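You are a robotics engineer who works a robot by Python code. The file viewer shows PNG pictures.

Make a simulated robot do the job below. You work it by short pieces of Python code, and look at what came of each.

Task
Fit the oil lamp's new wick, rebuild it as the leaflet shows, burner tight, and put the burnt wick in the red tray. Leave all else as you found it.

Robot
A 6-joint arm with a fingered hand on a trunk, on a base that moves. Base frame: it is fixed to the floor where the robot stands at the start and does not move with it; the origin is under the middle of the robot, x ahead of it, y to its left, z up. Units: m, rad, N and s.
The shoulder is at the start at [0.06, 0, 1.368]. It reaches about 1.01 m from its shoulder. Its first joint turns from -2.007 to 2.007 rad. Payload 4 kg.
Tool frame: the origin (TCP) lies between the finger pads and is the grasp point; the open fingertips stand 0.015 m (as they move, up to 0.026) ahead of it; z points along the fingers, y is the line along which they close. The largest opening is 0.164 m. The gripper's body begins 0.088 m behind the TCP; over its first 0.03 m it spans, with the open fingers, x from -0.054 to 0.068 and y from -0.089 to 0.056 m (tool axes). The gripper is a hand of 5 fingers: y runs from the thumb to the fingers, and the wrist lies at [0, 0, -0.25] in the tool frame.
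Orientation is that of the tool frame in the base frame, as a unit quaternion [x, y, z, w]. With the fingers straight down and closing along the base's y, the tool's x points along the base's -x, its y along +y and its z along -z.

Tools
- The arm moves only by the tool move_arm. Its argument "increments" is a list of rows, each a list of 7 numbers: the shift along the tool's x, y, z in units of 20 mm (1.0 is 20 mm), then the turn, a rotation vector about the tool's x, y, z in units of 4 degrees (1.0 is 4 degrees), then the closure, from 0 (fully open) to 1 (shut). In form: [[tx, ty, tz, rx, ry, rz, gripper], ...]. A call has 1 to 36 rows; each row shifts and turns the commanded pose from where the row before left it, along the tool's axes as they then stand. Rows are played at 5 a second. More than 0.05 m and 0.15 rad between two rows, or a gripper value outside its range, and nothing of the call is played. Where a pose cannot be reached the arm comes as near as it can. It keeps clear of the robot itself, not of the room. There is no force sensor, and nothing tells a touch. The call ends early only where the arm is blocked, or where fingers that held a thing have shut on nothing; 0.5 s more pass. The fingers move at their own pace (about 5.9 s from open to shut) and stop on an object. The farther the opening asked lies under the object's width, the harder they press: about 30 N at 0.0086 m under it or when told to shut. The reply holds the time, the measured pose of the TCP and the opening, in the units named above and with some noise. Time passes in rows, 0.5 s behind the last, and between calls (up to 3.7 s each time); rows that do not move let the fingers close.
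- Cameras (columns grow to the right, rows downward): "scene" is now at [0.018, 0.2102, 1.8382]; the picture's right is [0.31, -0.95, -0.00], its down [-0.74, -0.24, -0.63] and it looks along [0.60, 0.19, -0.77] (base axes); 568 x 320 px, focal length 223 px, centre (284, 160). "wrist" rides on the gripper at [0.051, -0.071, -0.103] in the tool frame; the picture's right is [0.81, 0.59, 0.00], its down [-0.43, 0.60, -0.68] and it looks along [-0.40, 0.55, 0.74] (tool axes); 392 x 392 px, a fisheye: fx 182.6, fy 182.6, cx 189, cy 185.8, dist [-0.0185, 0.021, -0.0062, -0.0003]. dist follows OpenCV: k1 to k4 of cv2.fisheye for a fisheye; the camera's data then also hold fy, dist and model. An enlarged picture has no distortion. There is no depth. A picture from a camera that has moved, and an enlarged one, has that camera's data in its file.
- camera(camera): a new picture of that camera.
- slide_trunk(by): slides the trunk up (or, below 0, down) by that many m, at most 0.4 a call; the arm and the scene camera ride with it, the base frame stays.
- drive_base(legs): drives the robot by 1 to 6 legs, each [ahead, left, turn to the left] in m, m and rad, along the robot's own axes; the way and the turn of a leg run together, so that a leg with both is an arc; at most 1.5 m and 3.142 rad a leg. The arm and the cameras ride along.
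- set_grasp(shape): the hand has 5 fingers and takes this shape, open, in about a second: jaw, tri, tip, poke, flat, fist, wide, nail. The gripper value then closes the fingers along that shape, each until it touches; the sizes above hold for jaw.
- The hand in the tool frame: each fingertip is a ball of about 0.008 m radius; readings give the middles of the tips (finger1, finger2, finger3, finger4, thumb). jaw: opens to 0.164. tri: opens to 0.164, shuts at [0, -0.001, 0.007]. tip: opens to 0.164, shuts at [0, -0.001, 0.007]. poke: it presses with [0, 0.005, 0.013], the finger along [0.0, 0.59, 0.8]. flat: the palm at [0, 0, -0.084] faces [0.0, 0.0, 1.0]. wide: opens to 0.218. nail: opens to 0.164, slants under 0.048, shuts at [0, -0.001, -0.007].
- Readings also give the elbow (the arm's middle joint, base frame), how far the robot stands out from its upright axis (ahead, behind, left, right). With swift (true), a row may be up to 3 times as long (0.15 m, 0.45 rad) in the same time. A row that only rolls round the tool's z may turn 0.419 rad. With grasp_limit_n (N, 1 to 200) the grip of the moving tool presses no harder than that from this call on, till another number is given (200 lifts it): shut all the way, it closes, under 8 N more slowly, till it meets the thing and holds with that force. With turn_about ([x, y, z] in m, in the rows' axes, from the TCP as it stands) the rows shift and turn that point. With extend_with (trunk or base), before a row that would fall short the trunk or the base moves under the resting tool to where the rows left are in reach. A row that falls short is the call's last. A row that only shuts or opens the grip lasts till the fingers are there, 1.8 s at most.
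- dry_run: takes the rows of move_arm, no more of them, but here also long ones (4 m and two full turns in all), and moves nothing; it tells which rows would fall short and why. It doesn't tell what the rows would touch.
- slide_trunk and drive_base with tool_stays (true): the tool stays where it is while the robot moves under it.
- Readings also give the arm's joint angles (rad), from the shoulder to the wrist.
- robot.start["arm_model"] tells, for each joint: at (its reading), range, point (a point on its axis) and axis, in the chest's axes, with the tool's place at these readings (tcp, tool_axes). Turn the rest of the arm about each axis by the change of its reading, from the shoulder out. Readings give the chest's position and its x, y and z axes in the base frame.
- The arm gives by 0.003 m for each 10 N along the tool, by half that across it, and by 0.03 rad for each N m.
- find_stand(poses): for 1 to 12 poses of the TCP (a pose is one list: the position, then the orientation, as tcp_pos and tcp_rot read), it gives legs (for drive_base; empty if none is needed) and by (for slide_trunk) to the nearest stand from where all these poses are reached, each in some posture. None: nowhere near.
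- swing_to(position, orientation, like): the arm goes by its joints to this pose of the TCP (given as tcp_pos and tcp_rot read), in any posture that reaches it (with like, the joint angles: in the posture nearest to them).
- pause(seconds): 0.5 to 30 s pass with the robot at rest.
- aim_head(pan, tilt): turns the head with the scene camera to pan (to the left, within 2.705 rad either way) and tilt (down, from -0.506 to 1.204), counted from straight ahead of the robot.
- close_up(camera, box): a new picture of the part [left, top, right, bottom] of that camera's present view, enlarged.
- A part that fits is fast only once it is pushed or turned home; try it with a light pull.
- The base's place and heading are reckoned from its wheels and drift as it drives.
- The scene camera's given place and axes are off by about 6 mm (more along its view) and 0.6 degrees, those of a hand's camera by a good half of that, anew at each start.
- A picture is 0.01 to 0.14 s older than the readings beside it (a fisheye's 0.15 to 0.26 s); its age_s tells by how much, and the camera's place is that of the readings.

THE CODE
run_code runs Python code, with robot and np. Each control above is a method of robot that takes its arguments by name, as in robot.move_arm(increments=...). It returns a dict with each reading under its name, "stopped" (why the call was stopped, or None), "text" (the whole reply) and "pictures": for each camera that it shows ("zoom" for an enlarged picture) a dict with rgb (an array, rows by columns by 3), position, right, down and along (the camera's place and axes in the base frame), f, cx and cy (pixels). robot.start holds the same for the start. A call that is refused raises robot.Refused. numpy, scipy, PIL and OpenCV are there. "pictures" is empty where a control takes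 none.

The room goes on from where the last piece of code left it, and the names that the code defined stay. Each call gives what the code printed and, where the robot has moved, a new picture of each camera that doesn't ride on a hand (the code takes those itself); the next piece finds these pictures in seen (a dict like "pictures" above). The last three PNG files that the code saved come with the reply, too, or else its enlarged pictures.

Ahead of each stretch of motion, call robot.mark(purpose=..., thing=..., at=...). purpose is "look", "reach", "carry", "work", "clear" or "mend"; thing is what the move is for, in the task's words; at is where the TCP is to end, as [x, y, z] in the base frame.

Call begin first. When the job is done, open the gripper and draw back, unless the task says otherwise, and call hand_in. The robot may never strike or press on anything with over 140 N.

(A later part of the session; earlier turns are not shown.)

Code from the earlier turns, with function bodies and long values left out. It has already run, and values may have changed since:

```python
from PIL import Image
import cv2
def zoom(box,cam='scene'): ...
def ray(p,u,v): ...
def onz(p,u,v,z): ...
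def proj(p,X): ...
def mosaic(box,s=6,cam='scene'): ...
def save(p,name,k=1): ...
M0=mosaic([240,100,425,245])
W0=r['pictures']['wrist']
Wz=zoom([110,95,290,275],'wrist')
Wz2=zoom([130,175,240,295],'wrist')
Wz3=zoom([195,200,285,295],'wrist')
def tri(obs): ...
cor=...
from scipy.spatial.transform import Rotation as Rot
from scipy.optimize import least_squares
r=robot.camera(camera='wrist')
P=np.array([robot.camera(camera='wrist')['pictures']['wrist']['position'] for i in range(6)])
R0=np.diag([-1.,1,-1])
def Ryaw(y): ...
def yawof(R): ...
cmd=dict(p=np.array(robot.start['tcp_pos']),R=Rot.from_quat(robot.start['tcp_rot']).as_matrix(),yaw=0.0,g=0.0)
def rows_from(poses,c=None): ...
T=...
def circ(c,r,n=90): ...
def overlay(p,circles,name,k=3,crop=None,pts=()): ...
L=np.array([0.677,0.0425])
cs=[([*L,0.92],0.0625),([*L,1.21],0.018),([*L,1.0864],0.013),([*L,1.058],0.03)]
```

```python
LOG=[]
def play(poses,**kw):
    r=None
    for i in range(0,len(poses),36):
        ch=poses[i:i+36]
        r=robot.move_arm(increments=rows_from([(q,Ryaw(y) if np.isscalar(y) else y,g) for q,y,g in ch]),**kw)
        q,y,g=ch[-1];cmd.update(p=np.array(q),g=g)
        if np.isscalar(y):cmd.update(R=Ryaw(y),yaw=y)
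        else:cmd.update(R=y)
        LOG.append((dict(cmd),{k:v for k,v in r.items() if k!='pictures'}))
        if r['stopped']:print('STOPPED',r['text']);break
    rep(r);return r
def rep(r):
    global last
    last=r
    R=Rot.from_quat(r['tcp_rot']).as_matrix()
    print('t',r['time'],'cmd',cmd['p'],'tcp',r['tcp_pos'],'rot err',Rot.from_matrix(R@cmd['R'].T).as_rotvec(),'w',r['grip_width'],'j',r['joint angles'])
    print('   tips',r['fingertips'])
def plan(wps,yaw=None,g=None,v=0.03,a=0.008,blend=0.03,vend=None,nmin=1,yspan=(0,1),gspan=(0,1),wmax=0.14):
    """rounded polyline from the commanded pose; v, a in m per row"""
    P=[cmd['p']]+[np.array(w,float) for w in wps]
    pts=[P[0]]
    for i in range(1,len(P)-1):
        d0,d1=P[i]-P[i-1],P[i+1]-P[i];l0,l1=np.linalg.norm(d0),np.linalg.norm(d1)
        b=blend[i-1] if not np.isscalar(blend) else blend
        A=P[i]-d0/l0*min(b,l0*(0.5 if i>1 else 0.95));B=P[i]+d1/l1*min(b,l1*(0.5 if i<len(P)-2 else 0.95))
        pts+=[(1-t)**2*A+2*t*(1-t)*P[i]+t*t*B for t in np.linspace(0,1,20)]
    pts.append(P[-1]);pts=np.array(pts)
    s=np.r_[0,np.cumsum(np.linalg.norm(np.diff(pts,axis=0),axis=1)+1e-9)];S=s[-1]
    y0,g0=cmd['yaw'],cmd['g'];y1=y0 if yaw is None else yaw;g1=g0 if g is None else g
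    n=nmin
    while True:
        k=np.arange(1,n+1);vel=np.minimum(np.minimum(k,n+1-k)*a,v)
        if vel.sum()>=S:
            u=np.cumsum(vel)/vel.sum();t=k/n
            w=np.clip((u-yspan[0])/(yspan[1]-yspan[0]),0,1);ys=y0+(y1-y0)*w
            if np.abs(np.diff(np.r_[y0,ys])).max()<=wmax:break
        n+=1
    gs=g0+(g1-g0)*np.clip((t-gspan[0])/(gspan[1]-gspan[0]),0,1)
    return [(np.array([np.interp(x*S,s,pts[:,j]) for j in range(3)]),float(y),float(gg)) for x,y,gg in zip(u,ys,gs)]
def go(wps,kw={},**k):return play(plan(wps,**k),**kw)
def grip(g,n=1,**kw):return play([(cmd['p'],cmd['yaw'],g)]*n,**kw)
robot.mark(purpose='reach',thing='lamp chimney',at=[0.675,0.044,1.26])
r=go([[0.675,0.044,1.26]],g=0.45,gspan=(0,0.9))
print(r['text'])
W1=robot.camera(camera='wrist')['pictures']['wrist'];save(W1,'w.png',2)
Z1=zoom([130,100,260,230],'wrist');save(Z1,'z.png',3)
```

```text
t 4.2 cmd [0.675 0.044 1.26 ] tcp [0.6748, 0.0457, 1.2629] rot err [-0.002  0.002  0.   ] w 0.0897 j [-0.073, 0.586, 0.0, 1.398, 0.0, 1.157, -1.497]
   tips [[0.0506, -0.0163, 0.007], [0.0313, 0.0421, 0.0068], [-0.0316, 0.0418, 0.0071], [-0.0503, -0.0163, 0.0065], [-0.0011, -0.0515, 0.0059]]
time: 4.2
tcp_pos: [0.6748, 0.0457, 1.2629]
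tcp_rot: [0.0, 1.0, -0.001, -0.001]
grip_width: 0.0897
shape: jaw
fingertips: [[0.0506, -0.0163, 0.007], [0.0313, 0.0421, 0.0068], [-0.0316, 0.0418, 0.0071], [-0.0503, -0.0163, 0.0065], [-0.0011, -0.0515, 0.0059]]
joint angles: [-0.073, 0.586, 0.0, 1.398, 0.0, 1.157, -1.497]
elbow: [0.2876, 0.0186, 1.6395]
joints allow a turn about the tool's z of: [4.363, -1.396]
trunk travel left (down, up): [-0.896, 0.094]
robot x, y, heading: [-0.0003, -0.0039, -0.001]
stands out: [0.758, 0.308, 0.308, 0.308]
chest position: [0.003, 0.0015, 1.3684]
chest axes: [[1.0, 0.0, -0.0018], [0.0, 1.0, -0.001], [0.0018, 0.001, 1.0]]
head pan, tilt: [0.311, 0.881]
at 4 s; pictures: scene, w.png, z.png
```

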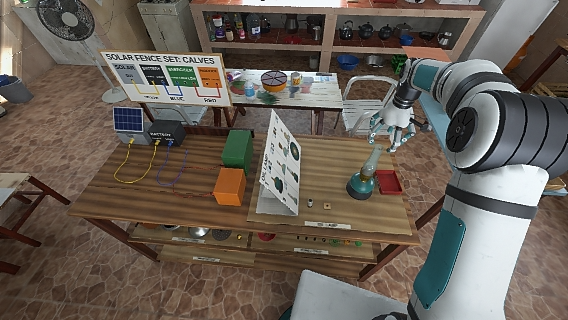

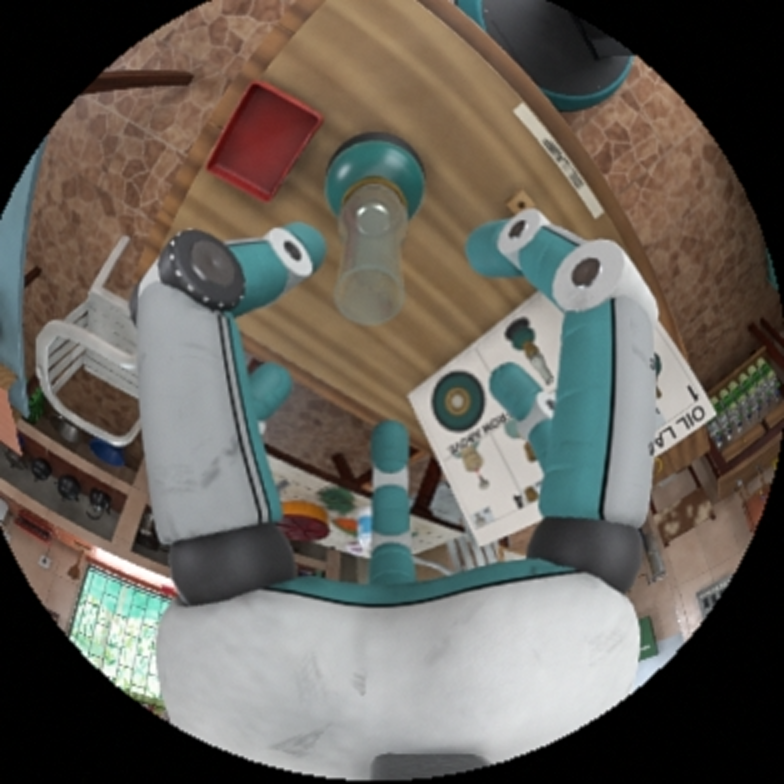

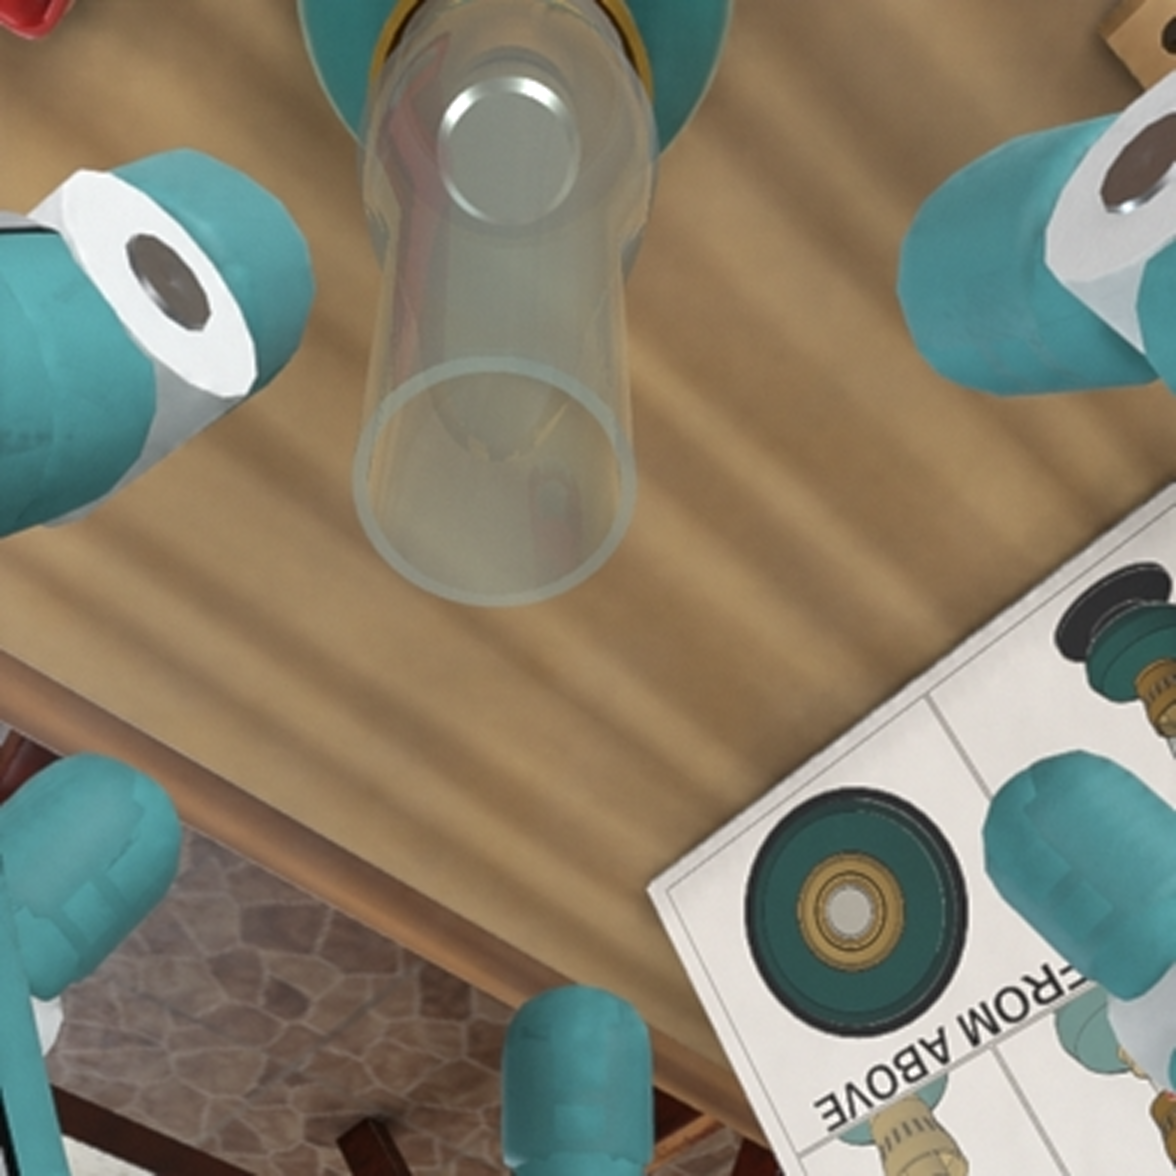

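```python
KD=np.array([-0.0185,0.021,-0.0062,-0.0003])
def fish(x,y):
    r=np.hypot(x,y)+1e-12;t=np.arctan(r);td=t*(1+KD[0]*t**2+KD[1]*t**4+KD[2]*t**6+KD[3]*t**8)
    return 189+182.6*td*x/r,185.8+182.6*td*y/r
def wmos(xr=(-0.75,0.75),yr=(-0.95,0.45),f=800,tile=80):
    W,H=int((xr[1]-xr[0])*f),int((yr[1]-yr[0])*f);cx,cy=-xr[0]*f,-yr[0]*f
    out=np.zeros((H,W,3),np.uint8);done=np.zeros((H,W),bool);n=0
    while not done.all() and n<60:
        i=np.argmin(done.ravel());v,u=divmod(i,W)
        x,y=(u-cx)/f+0.14,(v-cy)/f+0.14
        a,b=fish(x,y);a=np.clip(a,tile/2,392-tile/2);b=np.clip(b,tile/2,392-tile/2)
        z=zoom([float(a-tile/2),float(b-tile/2),float(a+tile/2),float(b+tile/2)],'wrist');n+=1
        k=f/z['f'];M=np.array([[k,0,cx-0.5-k*(z['cx']-0.5)],[0,k,cy-0.5-k*(z['cy']-0.5)]])
        im=cv2.warpAffine(z['rgb'],M,(W,H),flags=cv2.INTER_CUBIC,borderMode=cv2.BORDER_REPLICATE)
        m=cv2.warpAffine(np.full(z['rgb'].shape[:2],255,np.uint8),M,(W,H))==255
        mm=m&~done;out[mm]=im[mm];done|=m
        if not done[v,u]:done[v:v+20,u:u+60]=True
    p=dict(z);p.update(f=f,cx=cx,cy=cy,rgb=out,n=n,read={k:v for k,v in last.items() if k!='pictures'},cmd=dict(cmd));return p
import time;t0=time.time()
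V1=wmos();print(V1['n'],time.time()-t0,{k:V1[k] for k in('position','right','down','along')})
def tipsw(r):
    R=Rot.from_quat(r['tcp_rot']).as_matrix();return np.array(r['tcp_pos'])+np.array(r['fingertips'])@R.T
im=V1['rgb'].copy()
for X in tipsw(last):
    u,v=proj(V1,X);d=(X-V1['position'])@V1['along'];cv2.circle(im,(int(u),int(v)),int(0.008*800/d),(255,0,255),1);print(u,v)
save(im,'v.png')
S1=mosaic([340,95,434,210]);im=S1['rgb'].copy()
im=cv2.resize(im,None,fx=2,fy=2,interpolation=cv2.INTER_CUBIC)
for X in tipsw(last):
    u,v=proj(S1,X)*2;d=(X-S1['position'])@S1['along'];cv2.circle(im,(int(u),int(v)),int(0.016*S1['f']/d),(255,0,255),1)
save(im,'s.png');print({k:S1[k] for k in('position','right','down','along')})
```

```text
14 5.866098165512085 {'position': array([ 0.6228, -0.0245,  1.3662]), 'right': array([-0.8098,  0.5867,  0.0005]), 'down': array([0.4323, 0.5962, 0.6765]), 'along': array([ 0.3966,  0.5481, -0.7364])}
818.9523922585745 459.301404694411
860.2540839039182 767.3752248932235
590.7195705138058 887.8420595095038
328.37984279024414 770.7031638406445
370.1077946026621 475.4132203101091
{'position': array([0.0198, 0.2118, 1.838 ]), 'right': array([ 0.3051, -0.9523,  0.0004]), 'down': array([-0.7364, -0.2362, -0.634 ]), 'along': array([ 0.6039,  0.1932, -0.7733])}
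at 4 s; pictures: v.png, s.png
```

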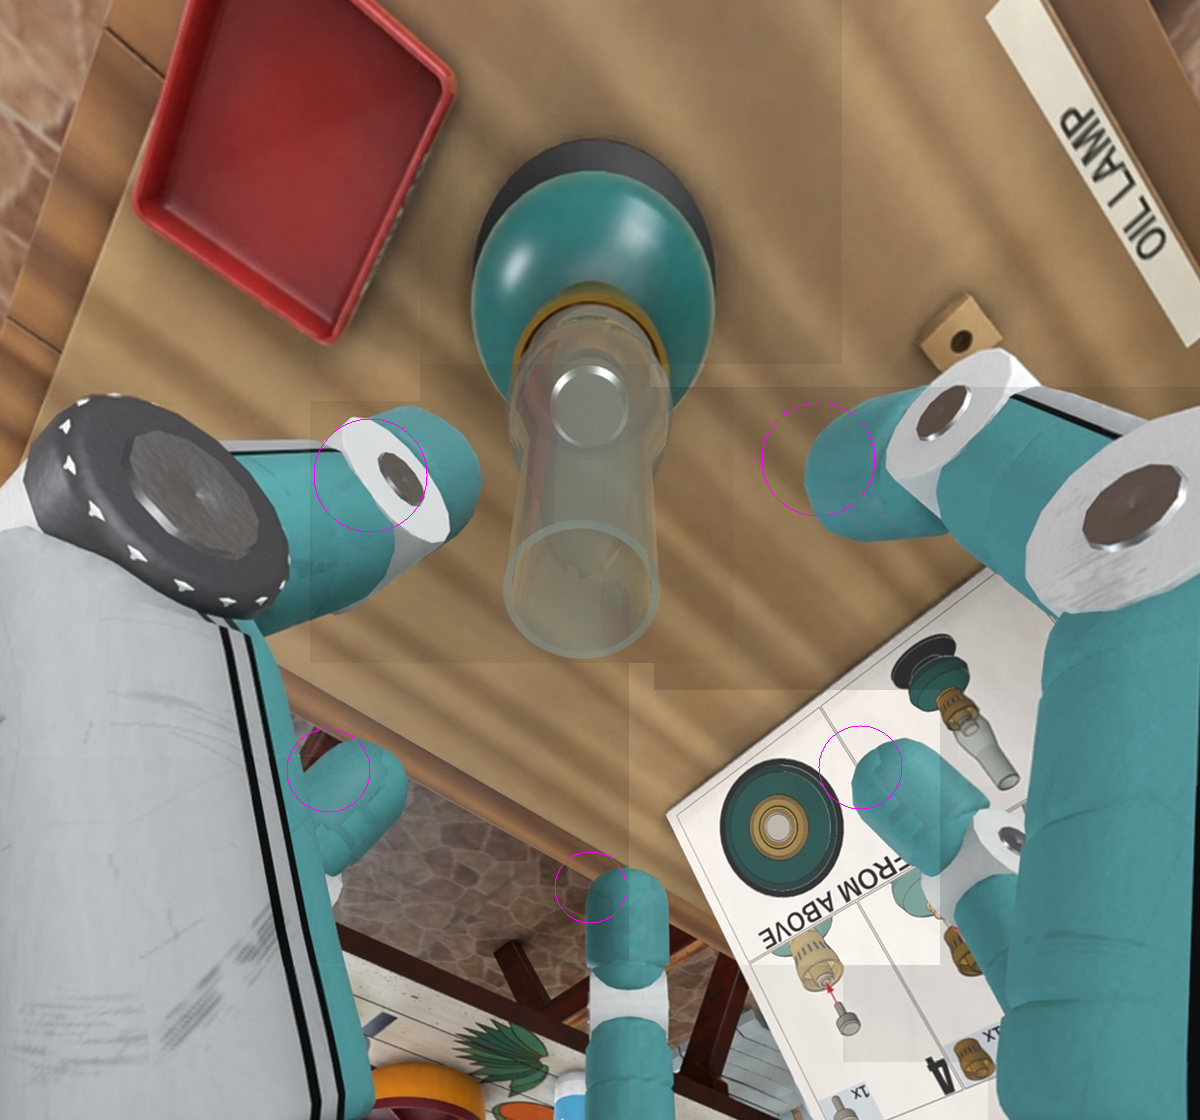

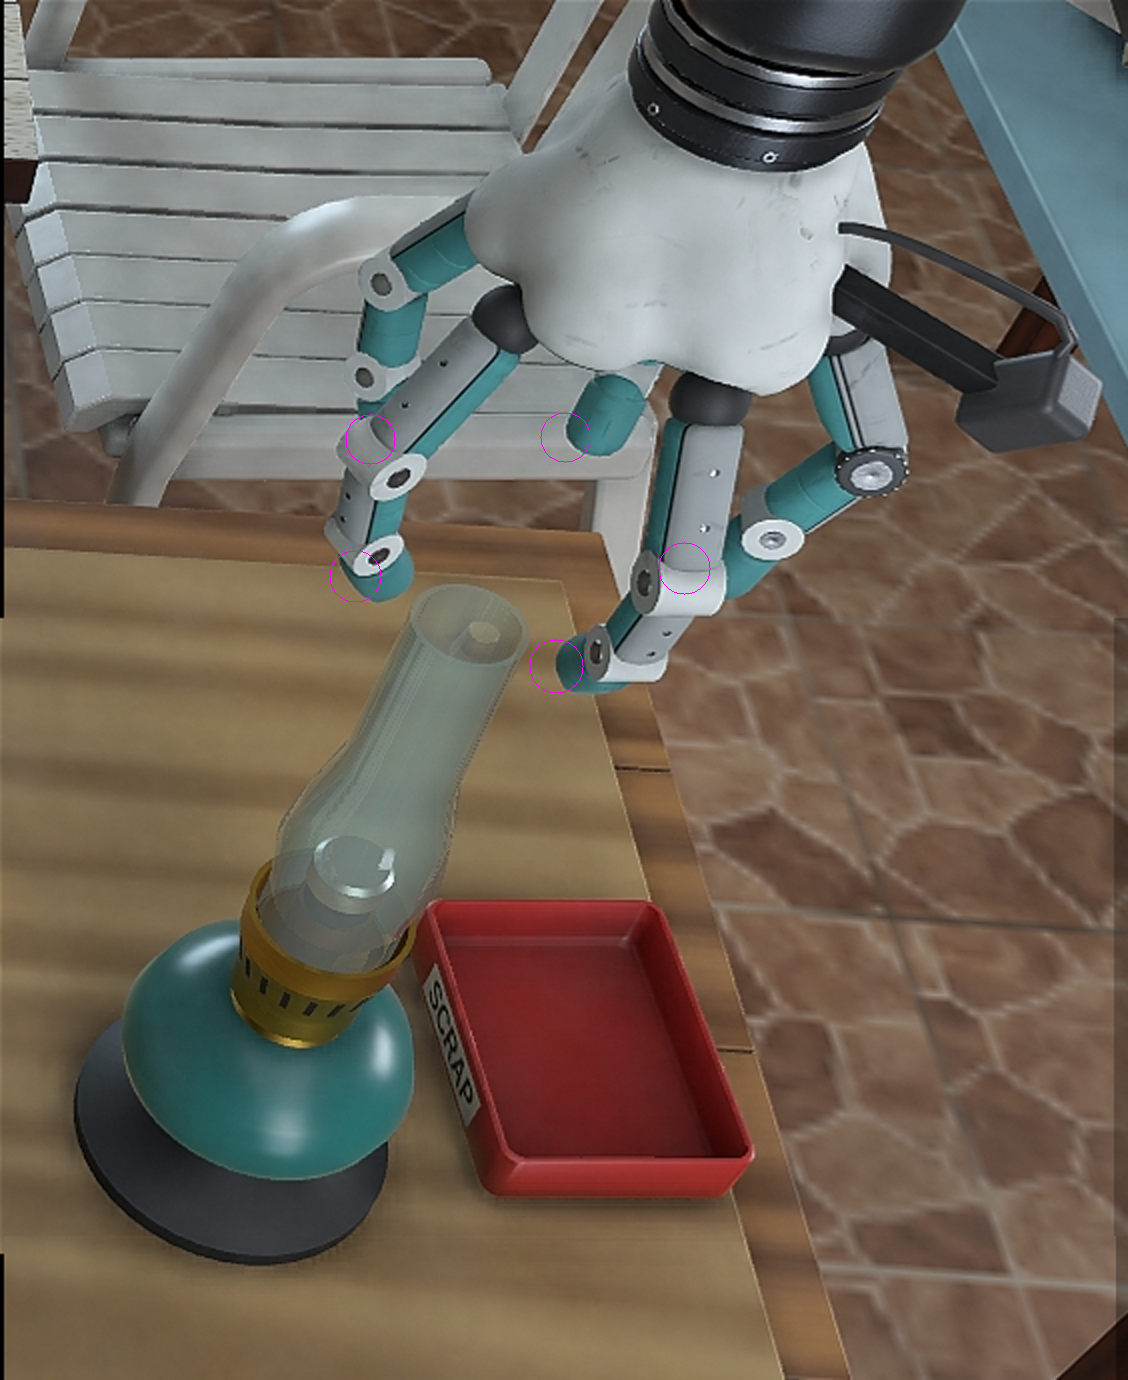

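```python
CAL=dict(w=np.zeros(6),s=np.zeros(6))
def kind(p):return 's' if p['position'][2]>1.6 and p['position'][0]<0.25 else 'w'
def cor_(p,cal=None):
    c=(cal or CAL)[kind(p)]
    if '_R' not in p:p['_R']=Rot.from_matrix(np.stack([p['right'],p['down'],p['along']],1)).as_matrix()
    Rc=p['_R'];R=Rc@Rot.from_rotvec(c[:3]).as_matrix()
    q=dict(p);q.update(position=np.array(p['position'])+Rc@c[3:],right=R[:,0],down=R[:,1],along=R[:,2]);return q
C=cor_
OBS={}
for k,(a,b) in cor.items():OBS[k]=[(M0,*a,1.0),(Wz,b[0]/3,b[1]/3,0.5)]
OBS['lab2'].append((V1,986,16,1.5));OBS['lab4'].append((V1,1188,346,1.5));OBS['hole'].append((V1,961,341,1))
OBS['leafB']=[(M0,364,281,1.5),(V1,667,815,1.5)]
OBS['above']=[(M0,328,307,1),(V1,778,827,1),(Wz2,834/3,676/3,0.7),(Wz3,963/3,656/3,0.8)]
OBS['pl1']=[(M0,1024,661,1.5),(V1,107,29,2),(Wz,243/3,336/3,1)]
OBS['pl2']=[(M0,975,494,1.5),(V1,7,320,2)]
FIX=[]
tw=tipsw(last)
for X,uv in zip(tw,[(866,474),(898,781),(627.5,903),(362,783),(415,474)]):FIX.append((V1,X,*uv,4))
for i,uv in ((0,(585,668)),(1,(386,574)),(3,(595,430))):FIX.append((S1,tw[i],uv[0]/2,uv[1]/2,1.5))
# rings on the lamp axis: name -> [z0,r0,[(view,pts,sigma)]]
def A3(l,k=1,o=(0,0)):return np.array(l,float)/k+o
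RING={'chim':[1.21,0.017,[(Z1,A3([(353,483),(495,356),(637,480),(500,607),(395,392),(598,393),(394,568),(596,572)],3),0.8),(M0,A3([(608,110),(680,63),(789,140),(720,189)],3,(600,240)),1)]],
'base':[0.92,0.06,[(V1,A3([(594,139),(500,190),(688,190)]),2),(Wz2,A3([(432,165),(720,165),(575,64)],3),1),(M0,A3([(110,840),(380,1071),(579,910)],3,(600,240)),1)]],
'spr':[1.086,0.012,[(Z1,A3([(439,150),(510,76),(580,150),(510,226)],3),1.2),(M0,A3([(467,475),(588,497),(535,533)],3,(600,240)),1.5)]]}
def ringres(p,pts,c,r):
    d=p['along']+np.outer((pts[:,0]-p['cx'])/p['f'],p['right'])+np.outer((pts[:,1]-p['cy'])/p['f'],p['down'])
    t=(c[2]-p['position'][2])/d[:,2];X=p['position']+d*t[:,None]
    return (np.linalg.norm(X[:,:2]-c[:2],axis=1)-r)*p['f']/t
def BA(verbose=True):
    global L,LM
    names=list(OBS);rn=list(RING)
    x0=np.r_[CAL['w'],CAL['s'],L,np.ravel([RING[k][:2] for k in rn]),np.ravel([tri([(C(o[0]),o[1],o[2]) for o in OBS[k]])[0] for k in names])]
    def f(x):
        cal=dict(w=x[:6],s=x[6:12]);cache={}
        def cc(p):
            if id(p) not in cache:cache[id(p)]=C(p,cal)
            return cache[id(p)]
        e=[x[:3]/0.008,x[3:6]/0.005,x[6:9]/0.012,x[9:12]/0.008];o=14
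        for k in rn:
            for p,pts,s in RING[k][2]:e.append(ringres(cc(p),pts,np.r_[x[12:14],x[o]],x[o+1])/s)
            o+=2
        for k in names:
            for p,u,v,s in OBS[k]:e.append((proj(cc(p),x[o:o+3])-(u,v))/s)
            o+=3
        for p,X,u,v,s in FIX:e.append((proj(cc(p),X)-(u,v))/s)
        return np.concatenate(e)
    s=least_squares(f,x0,loss='soft_l1',x_scale=0.001);x=s.x
    sd=np.sqrt(np.diag(np.linalg.pinv(s.jac.T@s.jac)))
    CAL.update(w=x[:6],s=x[6:12]);L=x[12:14];o=14
    print('rms',np.sqrt(np.mean(s.fun**2)),'max',np.abs(s.fun).max(),'\nw',x[:6],sd[:6],'\ns',x[6:12],'\nL',L,sd[12:14])
    for k in rn:RING[k][:2]=x[o:o+2];print(k,x[o:o+2],sd[o:o+2]);o+=2
    LM={}
    for k in names:
        LM[k]=x[o:o+3]
        if verbose and not k.startswith('_'):print(k,x[o:o+3],sd[o:o+3])
        o+=3
    return s
s=BA();print(s.fun[-16:])
```

```text
rms 30.751520163231792 max 311.9126589473864 
w [ 0.0135 -0.0064 -0.0029 -0.0056 -0.0002  0.002 ] [0.0032 0.0018 0.0024 0.0004 0.0006 0.001 ] 
s [-0.009  -0.0184 -0.0027  0.0085 -0.0054 -0.0027] 
L [0.6888 0.0478] [0.0006 0.0006]
chim [1.1987 0.0184] [0.0009 0.0001]
base [0.8949 0.0626] [0.0023 0.0006]
spr [1.0699 0.014 ] [0.0016 0.0003]
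boardFR [ 0.5271 -0.1948  0.889 ] [0.0016 0.0014 0.0028]
tabFR [ 0.5024 -0.2336  0.8768] [0.0016 0.0015 0.0031]
lab1 [0.4734 0.0588 0.8896] [0.0015 0.0013 0.0022]
lab2 [0.4898 0.0625 0.8905] [0.0013 0.0012 0.0018]
lab3 [0.428  0.255  0.8858] [0.0017 0.0014 0.0029]
lab4 [0.444  0.2585 0.8884] [0.0016 0.0012 0.0024]
hole [0.5447 0.1789 0.8995] [0.0012 0.001  0.0022]
wicktop [0.5277 0.2577 0.936 ] [0.0015 0.0012 0.0026]
leafF [0.4599 0.2963 0.8904] [0.0017 0.0014 0.0031]
leafB [0.8711 0.3988 0.8895] [0.0024 0.0029 0.005 ]
above [0.7813 0.4092 0.9454] [0.0014 0.0021 0.0036]
pl1 [ 0.8879 -0.2275  0.6518] [0.0053 0.0026 0.0079]
pl2 [ 1.3592 -0.3304  0.1569] [2.345  0.5577 3.1396]
[ 0.7339 -1.6362  0.3758 -0.2463 -1.627  -0.4452 -0.4681 -0.3008 -0.3214  2.3721 -0.597  -1.3019 -1.5379 -0.5039  0.567   0.7267]
at 4 s; pictures: none, as the robot has not moved
```

```python
OBS['pl1']=[(M0,1024,661,1.5),(Wz,243/3,336/3,1)]
OBS['pl2']=[(M0,975,494,1.5),(V1,107,29,2)]
OBS['pl3']=[(M0,933,354,1.5),(V1,7,320,2)]
s=BA();print(np.round(s.fun,1))
```

```text
rms 28.70185981724797 max 312.1570886735216 
w [ 0.0098 -0.0058 -0.0016 -0.0057 -0.0008  0.0013] [0.0026 0.0017 0.0021 0.0004 0.0005 0.0008] 
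s [-0.0083 -0.0088  0.0018  0.     -0.0066  0.0005] 
L [0.6886 0.0475] [0.0005 0.0005]
chim [1.1991 0.0184] [0.0008 0.0001]
base [0.8972 0.0624] [0.0019 0.0005]
spr [1.0712 0.014 ] [0.0015 0.0003]
boardFR [ 0.5267 -0.1944  0.8904] [0.0015 0.0011 0.0022]
tabFR [ 0.5021 -0.2331  0.8784] [0.0014 0.0012 0.0025]
lab1 [0.4736 0.0597 0.8909] [0.0014 0.0012 0.0021]
lab2 [0.4902 0.0633 0.8915] [0.0012 0.001  0.0017]
lab3 [0.4288 0.2558 0.8884] [0.0015 0.0012 0.0024]
lab4 [0.4448 0.2591 0.8908] [0.0014 0.0011 0.002 ]
hole [0.5451 0.1791 0.9017] [0.0011 0.0009 0.0019]
wicktop [0.5281 0.2579 0.9388] [0.0014 0.0011 0.0022]
leafF [0.4607 0.2966 0.8936] [0.0015 0.0012 0.0025]
leafB [0.8683 0.3943 0.897 ] [0.0022 0.0023 0.0039]
above [0.78   0.4059 0.9509] [0.0013 0.0017 0.0027]
pl1 [ 0.6534 -0.1976  0.8797] [0.0024 0.0014 0.0034]
pl2 [ 0.8078 -0.1635  0.8752] [0.0029 0.0021 0.0059]
pl3 [ 0.9681 -0.1311  0.8658] [0.0086 0.0029 0.0116]
[   1.2   -0.7   -0.2   -1.1   -0.2    0.3   -0.7   -0.7    0.1    0.    -0.8    0.1    0.2   -0.2   -0.4   -0.1   -0.4    0.8    0.1   -0.1    0.5   -0.2
    0.5   -0.3    0.     0.    -0.2   -0.6   -0.1    0.1    0.2   -0.1    0.4   -0.3   -0.1   -0.4    0.4   -0.2    0.3    0.5    0.     1.2   -0.5    0.9
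    0.1    1.7   -0.5    1.1    0.    -0.8    0.5   -0.9    0.2   -0.4    0.5   -0.6    0.     0.2    0.    -0.3    0.2   -0.3    0.5    0.5    0.3    0.
   -0.1    0.8    0.4    0.     0.5   -0.4   -0.     0.3   -0.     0.2   -0.1    0.2    0.    -0.2    0.2   -0.3   -0.    -0.2    0.1   -0.2    0.     0.1
    0.3    0.2    0.5    1.9 -312.2  -54.9    0.    -0.3    0.3   -0.4   -0.6   -0.2   -0.2   -0.3   -0.5   -0.4   -0.1   -0.5    0.5   -0.9    0.1   -0.2
   -1.5   -0.6   -0.1   -0.1   -0.     3.3    0.3   -1.2   -0.9   -0.1    0.2    0.8]
at 4 s; pictures: none, as the robot has not moved
```

```python
OBS['above'][3]=(Wz3,392-963/3,392-656/3,0.8)
s=BA(False)
OFF=np.array([0.051,-0.071,-0.103])
cmd['p']=np.array([0.6743,0.046,1.2628])
tgt=[*L,1.177]
robot.mark(purpose='reach',thing='lamp chimney',at=[float(x) for x in tgt])
r=go([[*L,1.23],tgt],g=0.64,v=0.018,a=0.006)
V2=wmos();print(V2['position'],V2['position']-cmd['R']@OFF)
overlay(C(V2),[([*L,RING[k][0]],RING[k][1]) for k in RING],'v.png',1,pts=list(tipsw(last))+list(LM.values()))
```

```text
rms 0.5820927495478028 max 3.344916174976376 
w [ 0.0085 -0.0059 -0.0022 -0.0057 -0.001   0.0012] [0.0025 0.0016 0.002  0.0004 0.0005 0.0008] 
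s [-0.0071 -0.009   0.0014  0.0003 -0.0055  0.0009] 
L [0.6887 0.0476] [0.0005 0.0005]
chim [1.1989 0.0185] [0.0008 0.0001]
base [0.8977 0.0623] [0.0018 0.0005]
spr [1.0712 0.014 ] [0.0015 0.0003]
t 6.0 cmd [0.6887 0.0476 1.177 ] tcp [0.6888, 0.0461, 1.1755] rot err [-0.002  0.004  0.   ] w 0.0581 j [-0.072, 0.726, 0.0, 1.398, 0.0, 1.019, -1.499]
   tips [[0.0341, -0.0118, 0.0058], [0.0216, 0.0302, 0.0068], [-0.0219, 0.0298, 0.0067], [-0.0354, -0.0109, 0.0075], [-0.0003, -0.0385, 0.0073]]
[ 0.6366 -0.025   1.2781] [0.6876 0.046  1.1751]
at 6 s; pictures: scene, v.png
```

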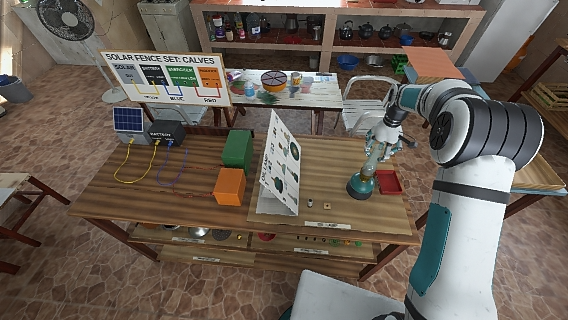

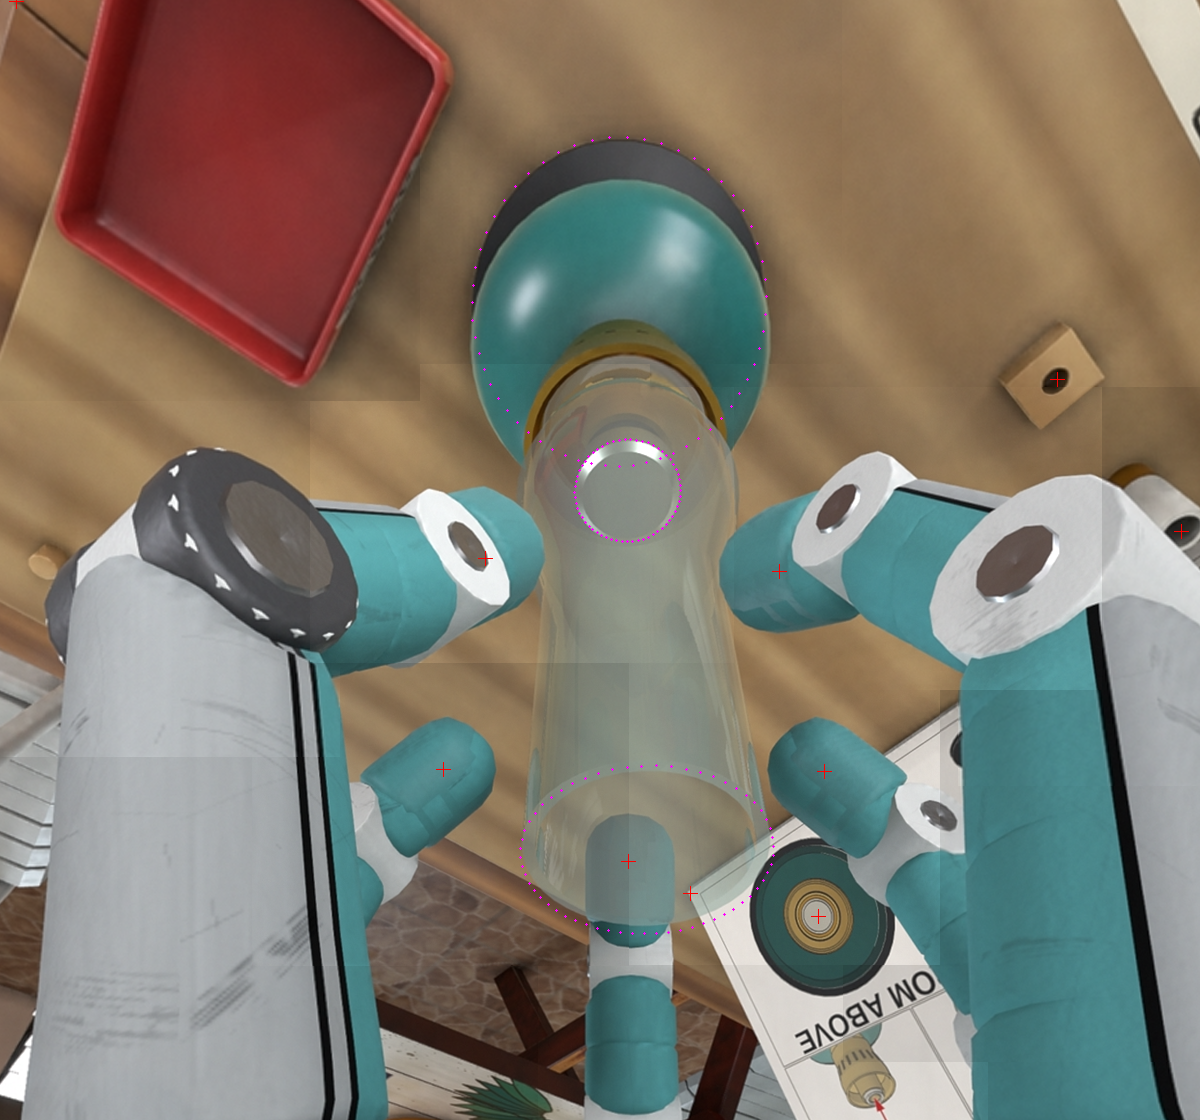

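```python
def tcp_of(p):
    Rc=Rot.from_matrix(np.stack([p['right'],p['down'],p['along']],1)).as_matrix()
    R=Rc@RCT.T
    return np.array(p['position'])-R@OFF,R
RCT=Rot.from_matrix([Rot.from_quat(q).as_matrix().T@np.stack([p['right'],p['down'],p['along']],1) for q,p in((robot.start['tcp_rot'],W0),(V1['read']['tcp_rot'],V1),(V2['read']['tcp_rot'],V2))]).mean().as_matrix()
for p in(W0,V1,V2):print(tcp_of(p)[0])
def now():return tcp_of(robot.camera(camera='wrist')['pictures']['wrist'])[0]
cmd['p']=now()
robot.mark(purpose='reach',thing='lamp chimney',at=[float(L[0]),float(L[1]),1.175])
t=np.array([*L,1.175])
r=play([(t,0,0.68),(t,0,1.0),(t,0,1.0)],grasp_limit_n=15)
V3=wmos();print(tcp_of(V3)[0])
overlay(C(V3),[([*L,RING[k][0]],RING[k][1]) for k in RING],'v.png',1,pts=list(tipsw(last))+list(LM.values()))
```

```text
[ 0.4413 -0.236   1.256 ]
[0.6735 0.0464 1.263 ]
[0.6872 0.0458 1.1748]
t 7.9 cmd [0.6887 0.0476 1.175 ] tcp [0.6896, 0.0483, 1.1744] rot err [-0.002  0.002  0.   ] w 0.03 j [-0.073, 0.731, 0.0, 1.388, 0.0, 1.023, -1.497]
   tips [[0.023, -0.0083, 0.0065], [0.0135, 0.0211, 0.0068], [-0.0138, 0.0201, 0.0061], [-0.0222, -0.0079, 0.0067], [0.0002, -0.023, 0.0067]]
[0.6897 0.0474 1.1755]
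at 8 s; pictures: scene, v.png
```

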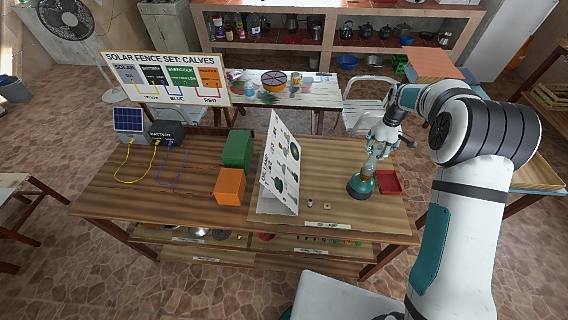

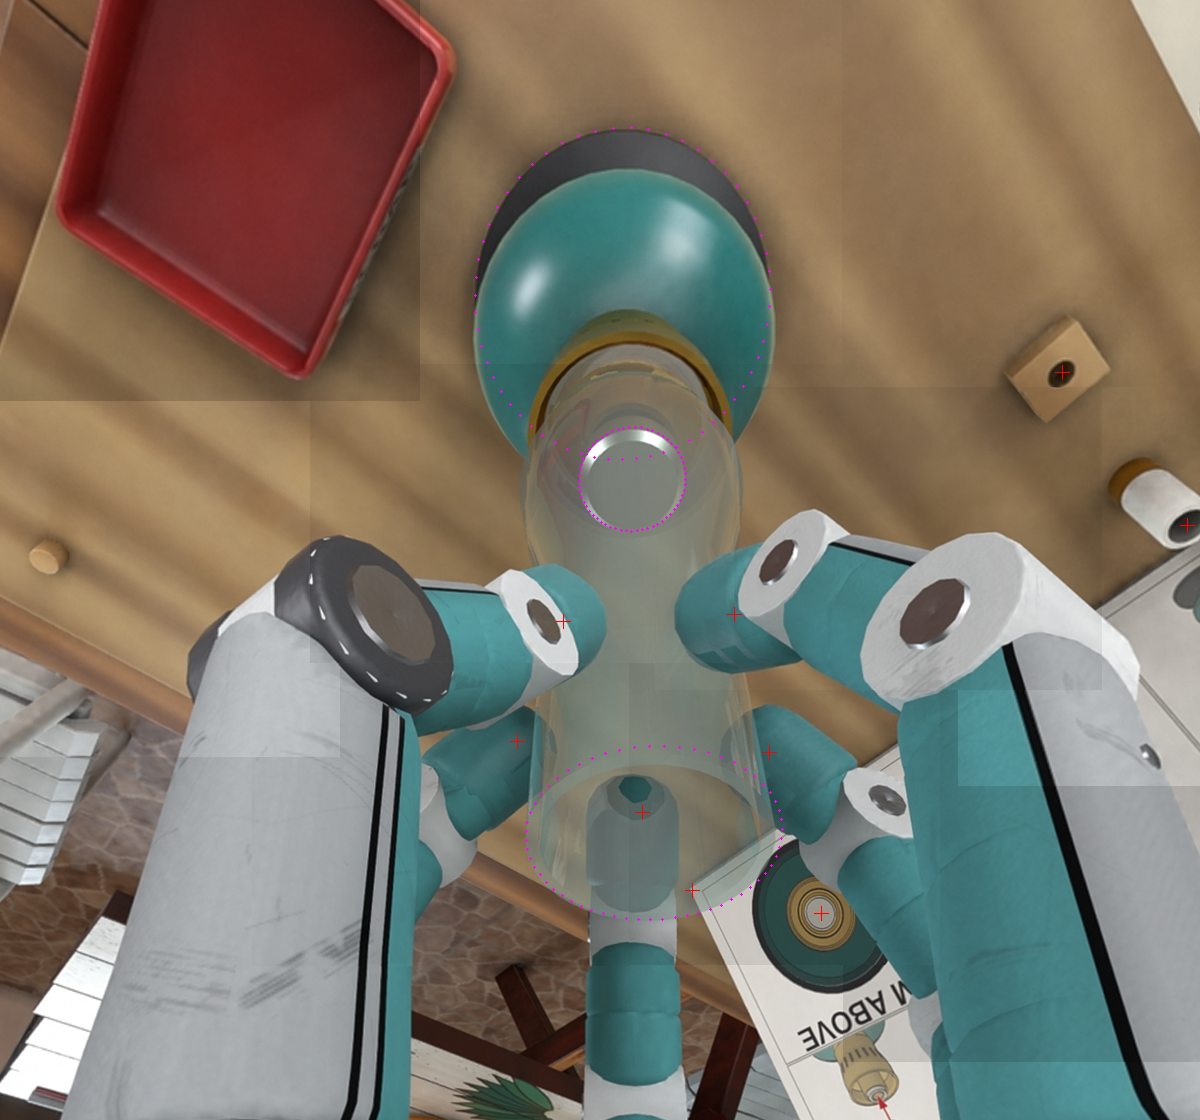

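```python
CHG=tcp_of(V3)[0]
robot.mark(purpose='work',thing='lamp chimney',at=[float(L[0]),float(L[1]),1.2])
r=go([cmd['p']+[-0.0005,0,0.025]],v=0.006,a=0.002)
def look(extra=(),rings=('base',),box=(325,120,419,210),k=2):
    global V,S
    V=wmos();S=mosaic(list(box));print('tcp',tcp_of(V)[0],'tilt',tcp_of(V)[1][:2,2]);VS.append((V,S))
    cs=[([*L,RING[k][0]],RING[k][1]) for k in rings]+list(extra)
    overlay(C(V),cs,'v.png',1,pts=list(LM.values()));overlay(C(S),cs,'s.png',k);print('view',len(VS)-1)
VS=[(V1,S1),(V2,None),(V3,None)]
look(rings=('base','spr'))
```

```text
t 9.8 cmd [0.6882 0.0476 1.2   ] tcp [0.6905, 0.0469, 1.2017] rot err [-0.002  0.002  0.   ] w 0.0304 j [-0.075, 0.698, 0.0, 1.377, 0.0, 1.066, -1.496]
   tips [[0.023, -0.0083, 0.0065], [0.0135, 0.0211, 0.0068], [-0.0131, 0.0191, 0.0062], [-0.0213, -0.0075, 0.0055], [0.0, -0.0219, 0.0076]]
tcp [0.6903 0.0482 1.2006] tilt [-0.0028 -0.0024]
view 3
at 10 s; pictures: scene, v.png, s.png
```

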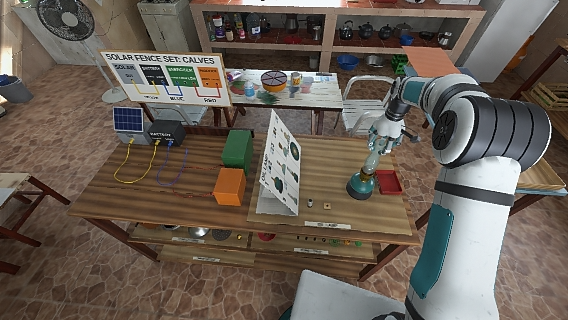

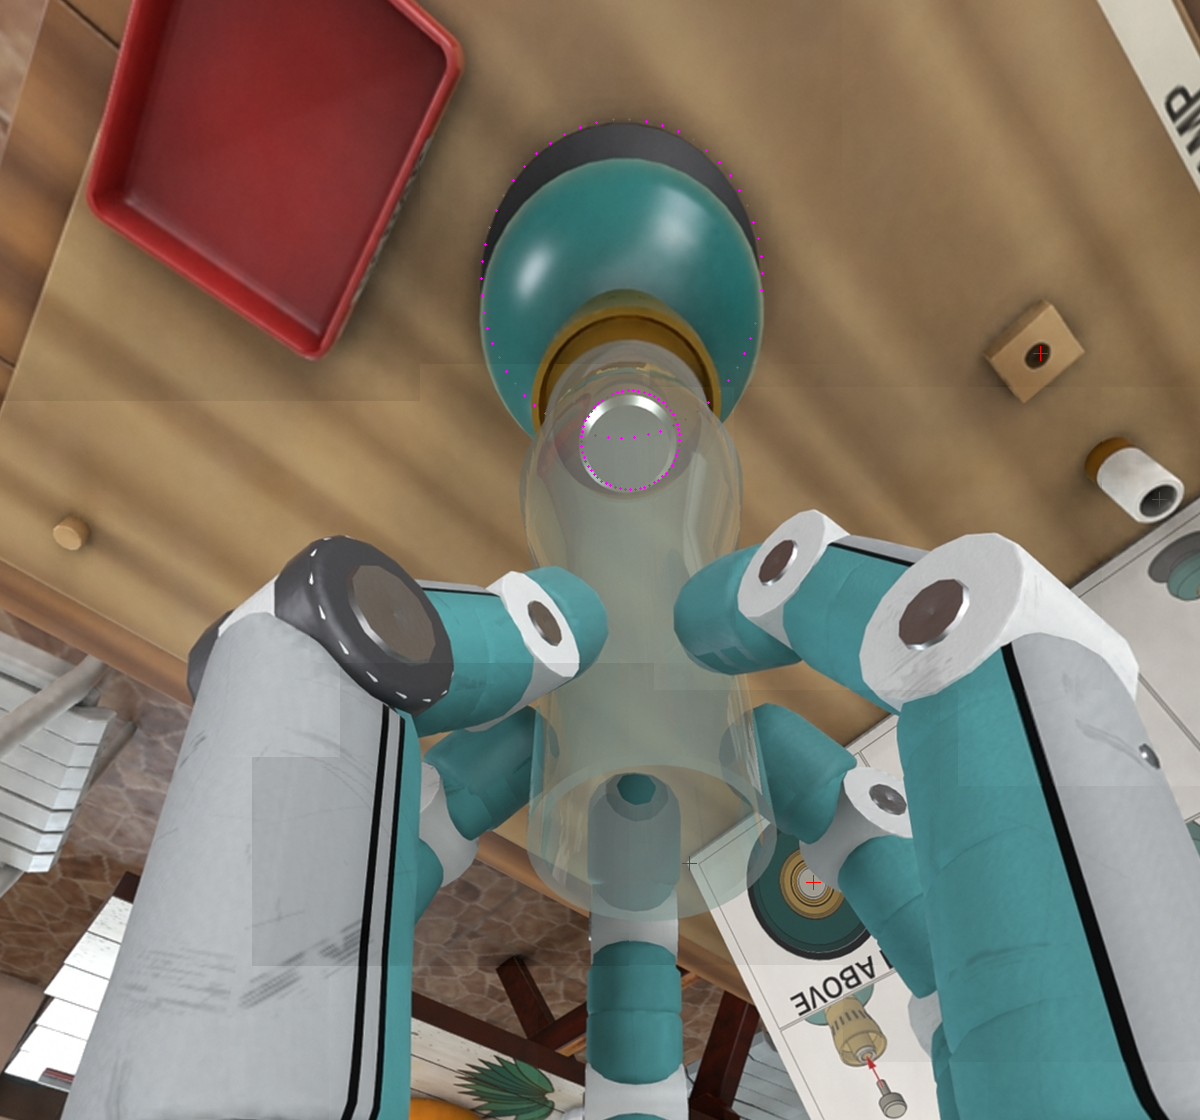

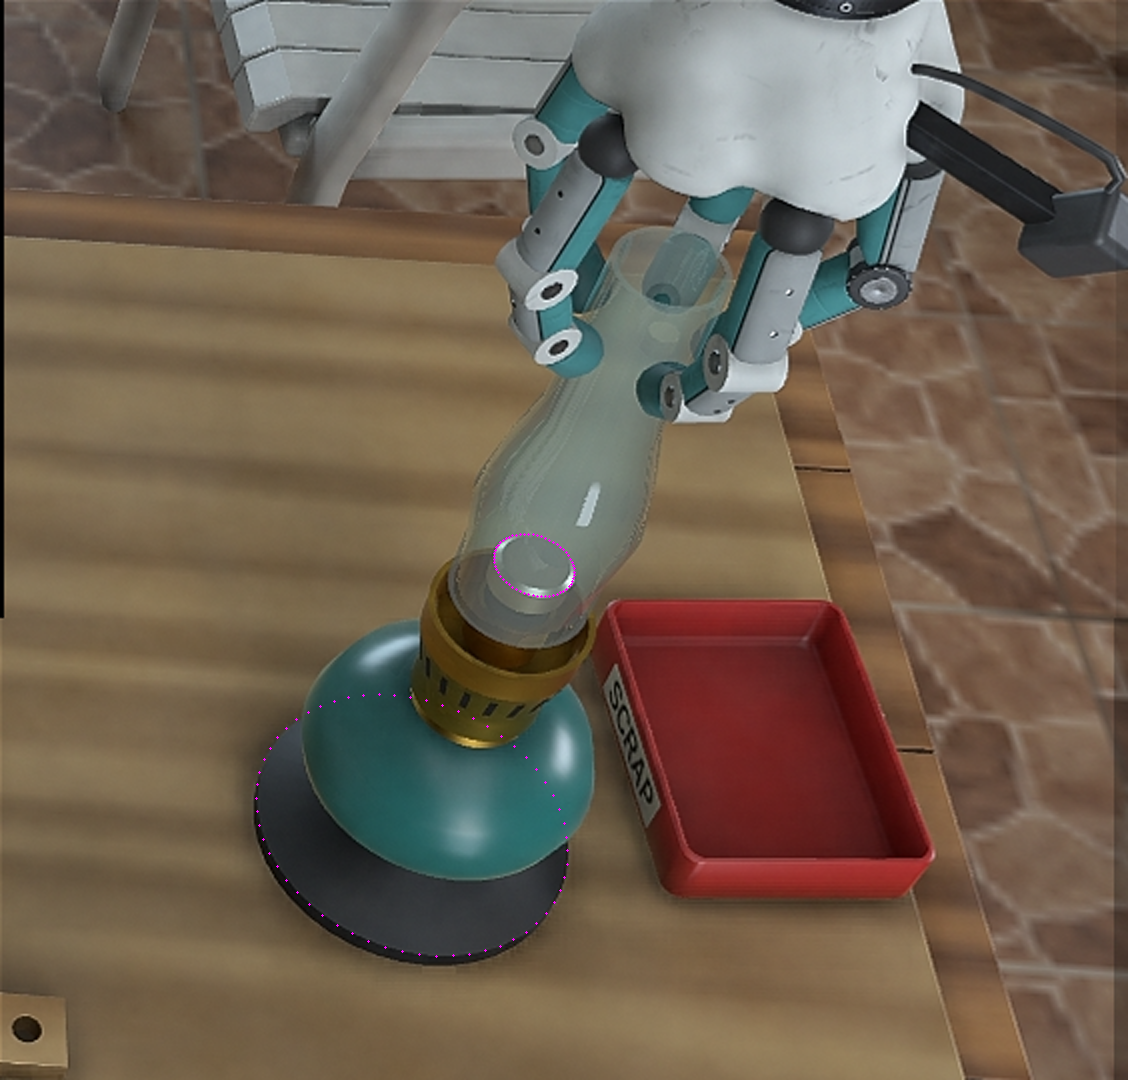

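```python
V4,S4=VS[3]
def fitring(obs,x0,fix=()):
    x0=np.array(x0,float);free=[i for i in range(4) if i not in fix]
    def f(y):
        x=x0.copy();x[free]=y
        return np.concatenate([ringres(C(p),np.array(pts,float),x[:3],x[3]) for p,pts in obs])
    s=least_squares(f,x0[free],x_scale=0.001,loss='soft_l1');x=x0.copy();x[free]=s.x
    return x,round(float(np.sqrt(np.mean(s.fun**2))),2)
OBS['hole']+=[(V2,1055,381,1),(V3,1061,373.5,1),(V4,1038,356,1)]
OBS['above']+=[(V2,818,916,1),(V3,821,913,1),(V4,813,882,1)]
OBS['wicktop']+=[(V4,1159,501,1)]
OBS['leafB']+=[(V2,690,894,1.5)]
OBS['pl2']+=[(V2,14,5,2),(V4,68,2,3)][:1]
OBS['peg']=[(V3,45,559,1),(V4,67,535,1),(M0,600+721/3,240+137/3,1)]
RING['chim'][2].append((V2,A3([(521,852),(650,766),(774,850),(645,933)]),1.5))
RING['base'][2]+=[(V2,A3([(625,139)]),1.5),(V4,A3([(625,123)]),1.5)]
RING['spr'][2]+=[(V2,A3([(574,490),(628,439),(681,490),(628,543)]),1.5),(V4,A3([(580,442),(629,393),(677,442),(629,491)]),1.5)]
s=BA()
print(fitring([(S4,A3([(449,580),(470,622),(530,646),(575,634)],2)),(V4,[(630,340),(585,355),(675,357)])],[*L,1.055,0.024]))
print(fitring([(S4,A3([(449,580),(470,622),(530,646),(575,634)],2)),(V4,[(630,340),(585,355),(675,357)])],[L[0]+0.001,L[1]+0.0005,1.055,0.024],fix=(0,1)))
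save(S4['rgb'][240:390,180:330],'a.png',7);save(V4['rgb'][270:520,500:750],'b.png',4)
```

```text
rms 0.6164220445863965 max 3.5463806713818684 
w [ 0.008  -0.0058 -0.0013 -0.0058 -0.0011  0.0009] [0.0017 0.0012 0.0016 0.0004 0.0004 0.0007] 
s [-0.0062 -0.0087  0.0023 -0.0002 -0.0051  0.001 ] 
L [0.6888 0.0478] [0.0004 0.0005]
chim [1.1987 0.0185] [0.0007 0.0001]
base [0.8975 0.0621] [0.0015 0.0004]
spr [1.0713 0.0141] [0.001  0.0002]
boardFR [ 0.5273 -0.1938  0.8899] [0.0012 0.001  0.0021]
tabFR [ 0.5026 -0.2326  0.8777] [0.0012 0.0011 0.0024]
lab1 [0.474  0.0604 0.8912] [0.0012 0.001  0.002 ]
lab2 [0.4905 0.0638 0.8919] [0.0009 0.0009 0.0016]
lab3 [0.4291 0.2563 0.8893] [0.0012 0.0011 0.0021]
lab4 [0.4452 0.2595 0.8916] [0.0011 0.0011 0.0018]
hole [0.546  0.1799 0.9015] [0.0008 0.0008 0.0015]
wicktop [0.5284 0.2584 0.9398] [0.0009 0.0009 0.0015]
leafF [0.461  0.297  0.8946] [0.0013 0.0012 0.0022]
leafB [0.8686 0.3945 0.8982] [0.0016 0.0021 0.0028]
above [0.781  0.4063 0.9502] [0.0008 0.0016 0.002 ]
pl1 [ 0.654  -0.1971  0.8794] [0.0022 0.0013 0.0033]
pl2 [ 0.8094 -0.1636  0.8743] [0.0027 0.0019 0.0053]
pl3 [ 0.9677 -0.1305  0.8672] [0.0071 0.0023 0.0093]
peg [ 0.9994 -0.0366  0.8968] [0.0053 0.0007 0.0059]
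(array([0.6902, 0.0489, 1.0521, 0.0237]), 0.77)
(array([0.6898, 0.0483, 1.0514, 0.0229]), 1.05)
at 10 s; pictures: a.png, b.png
```

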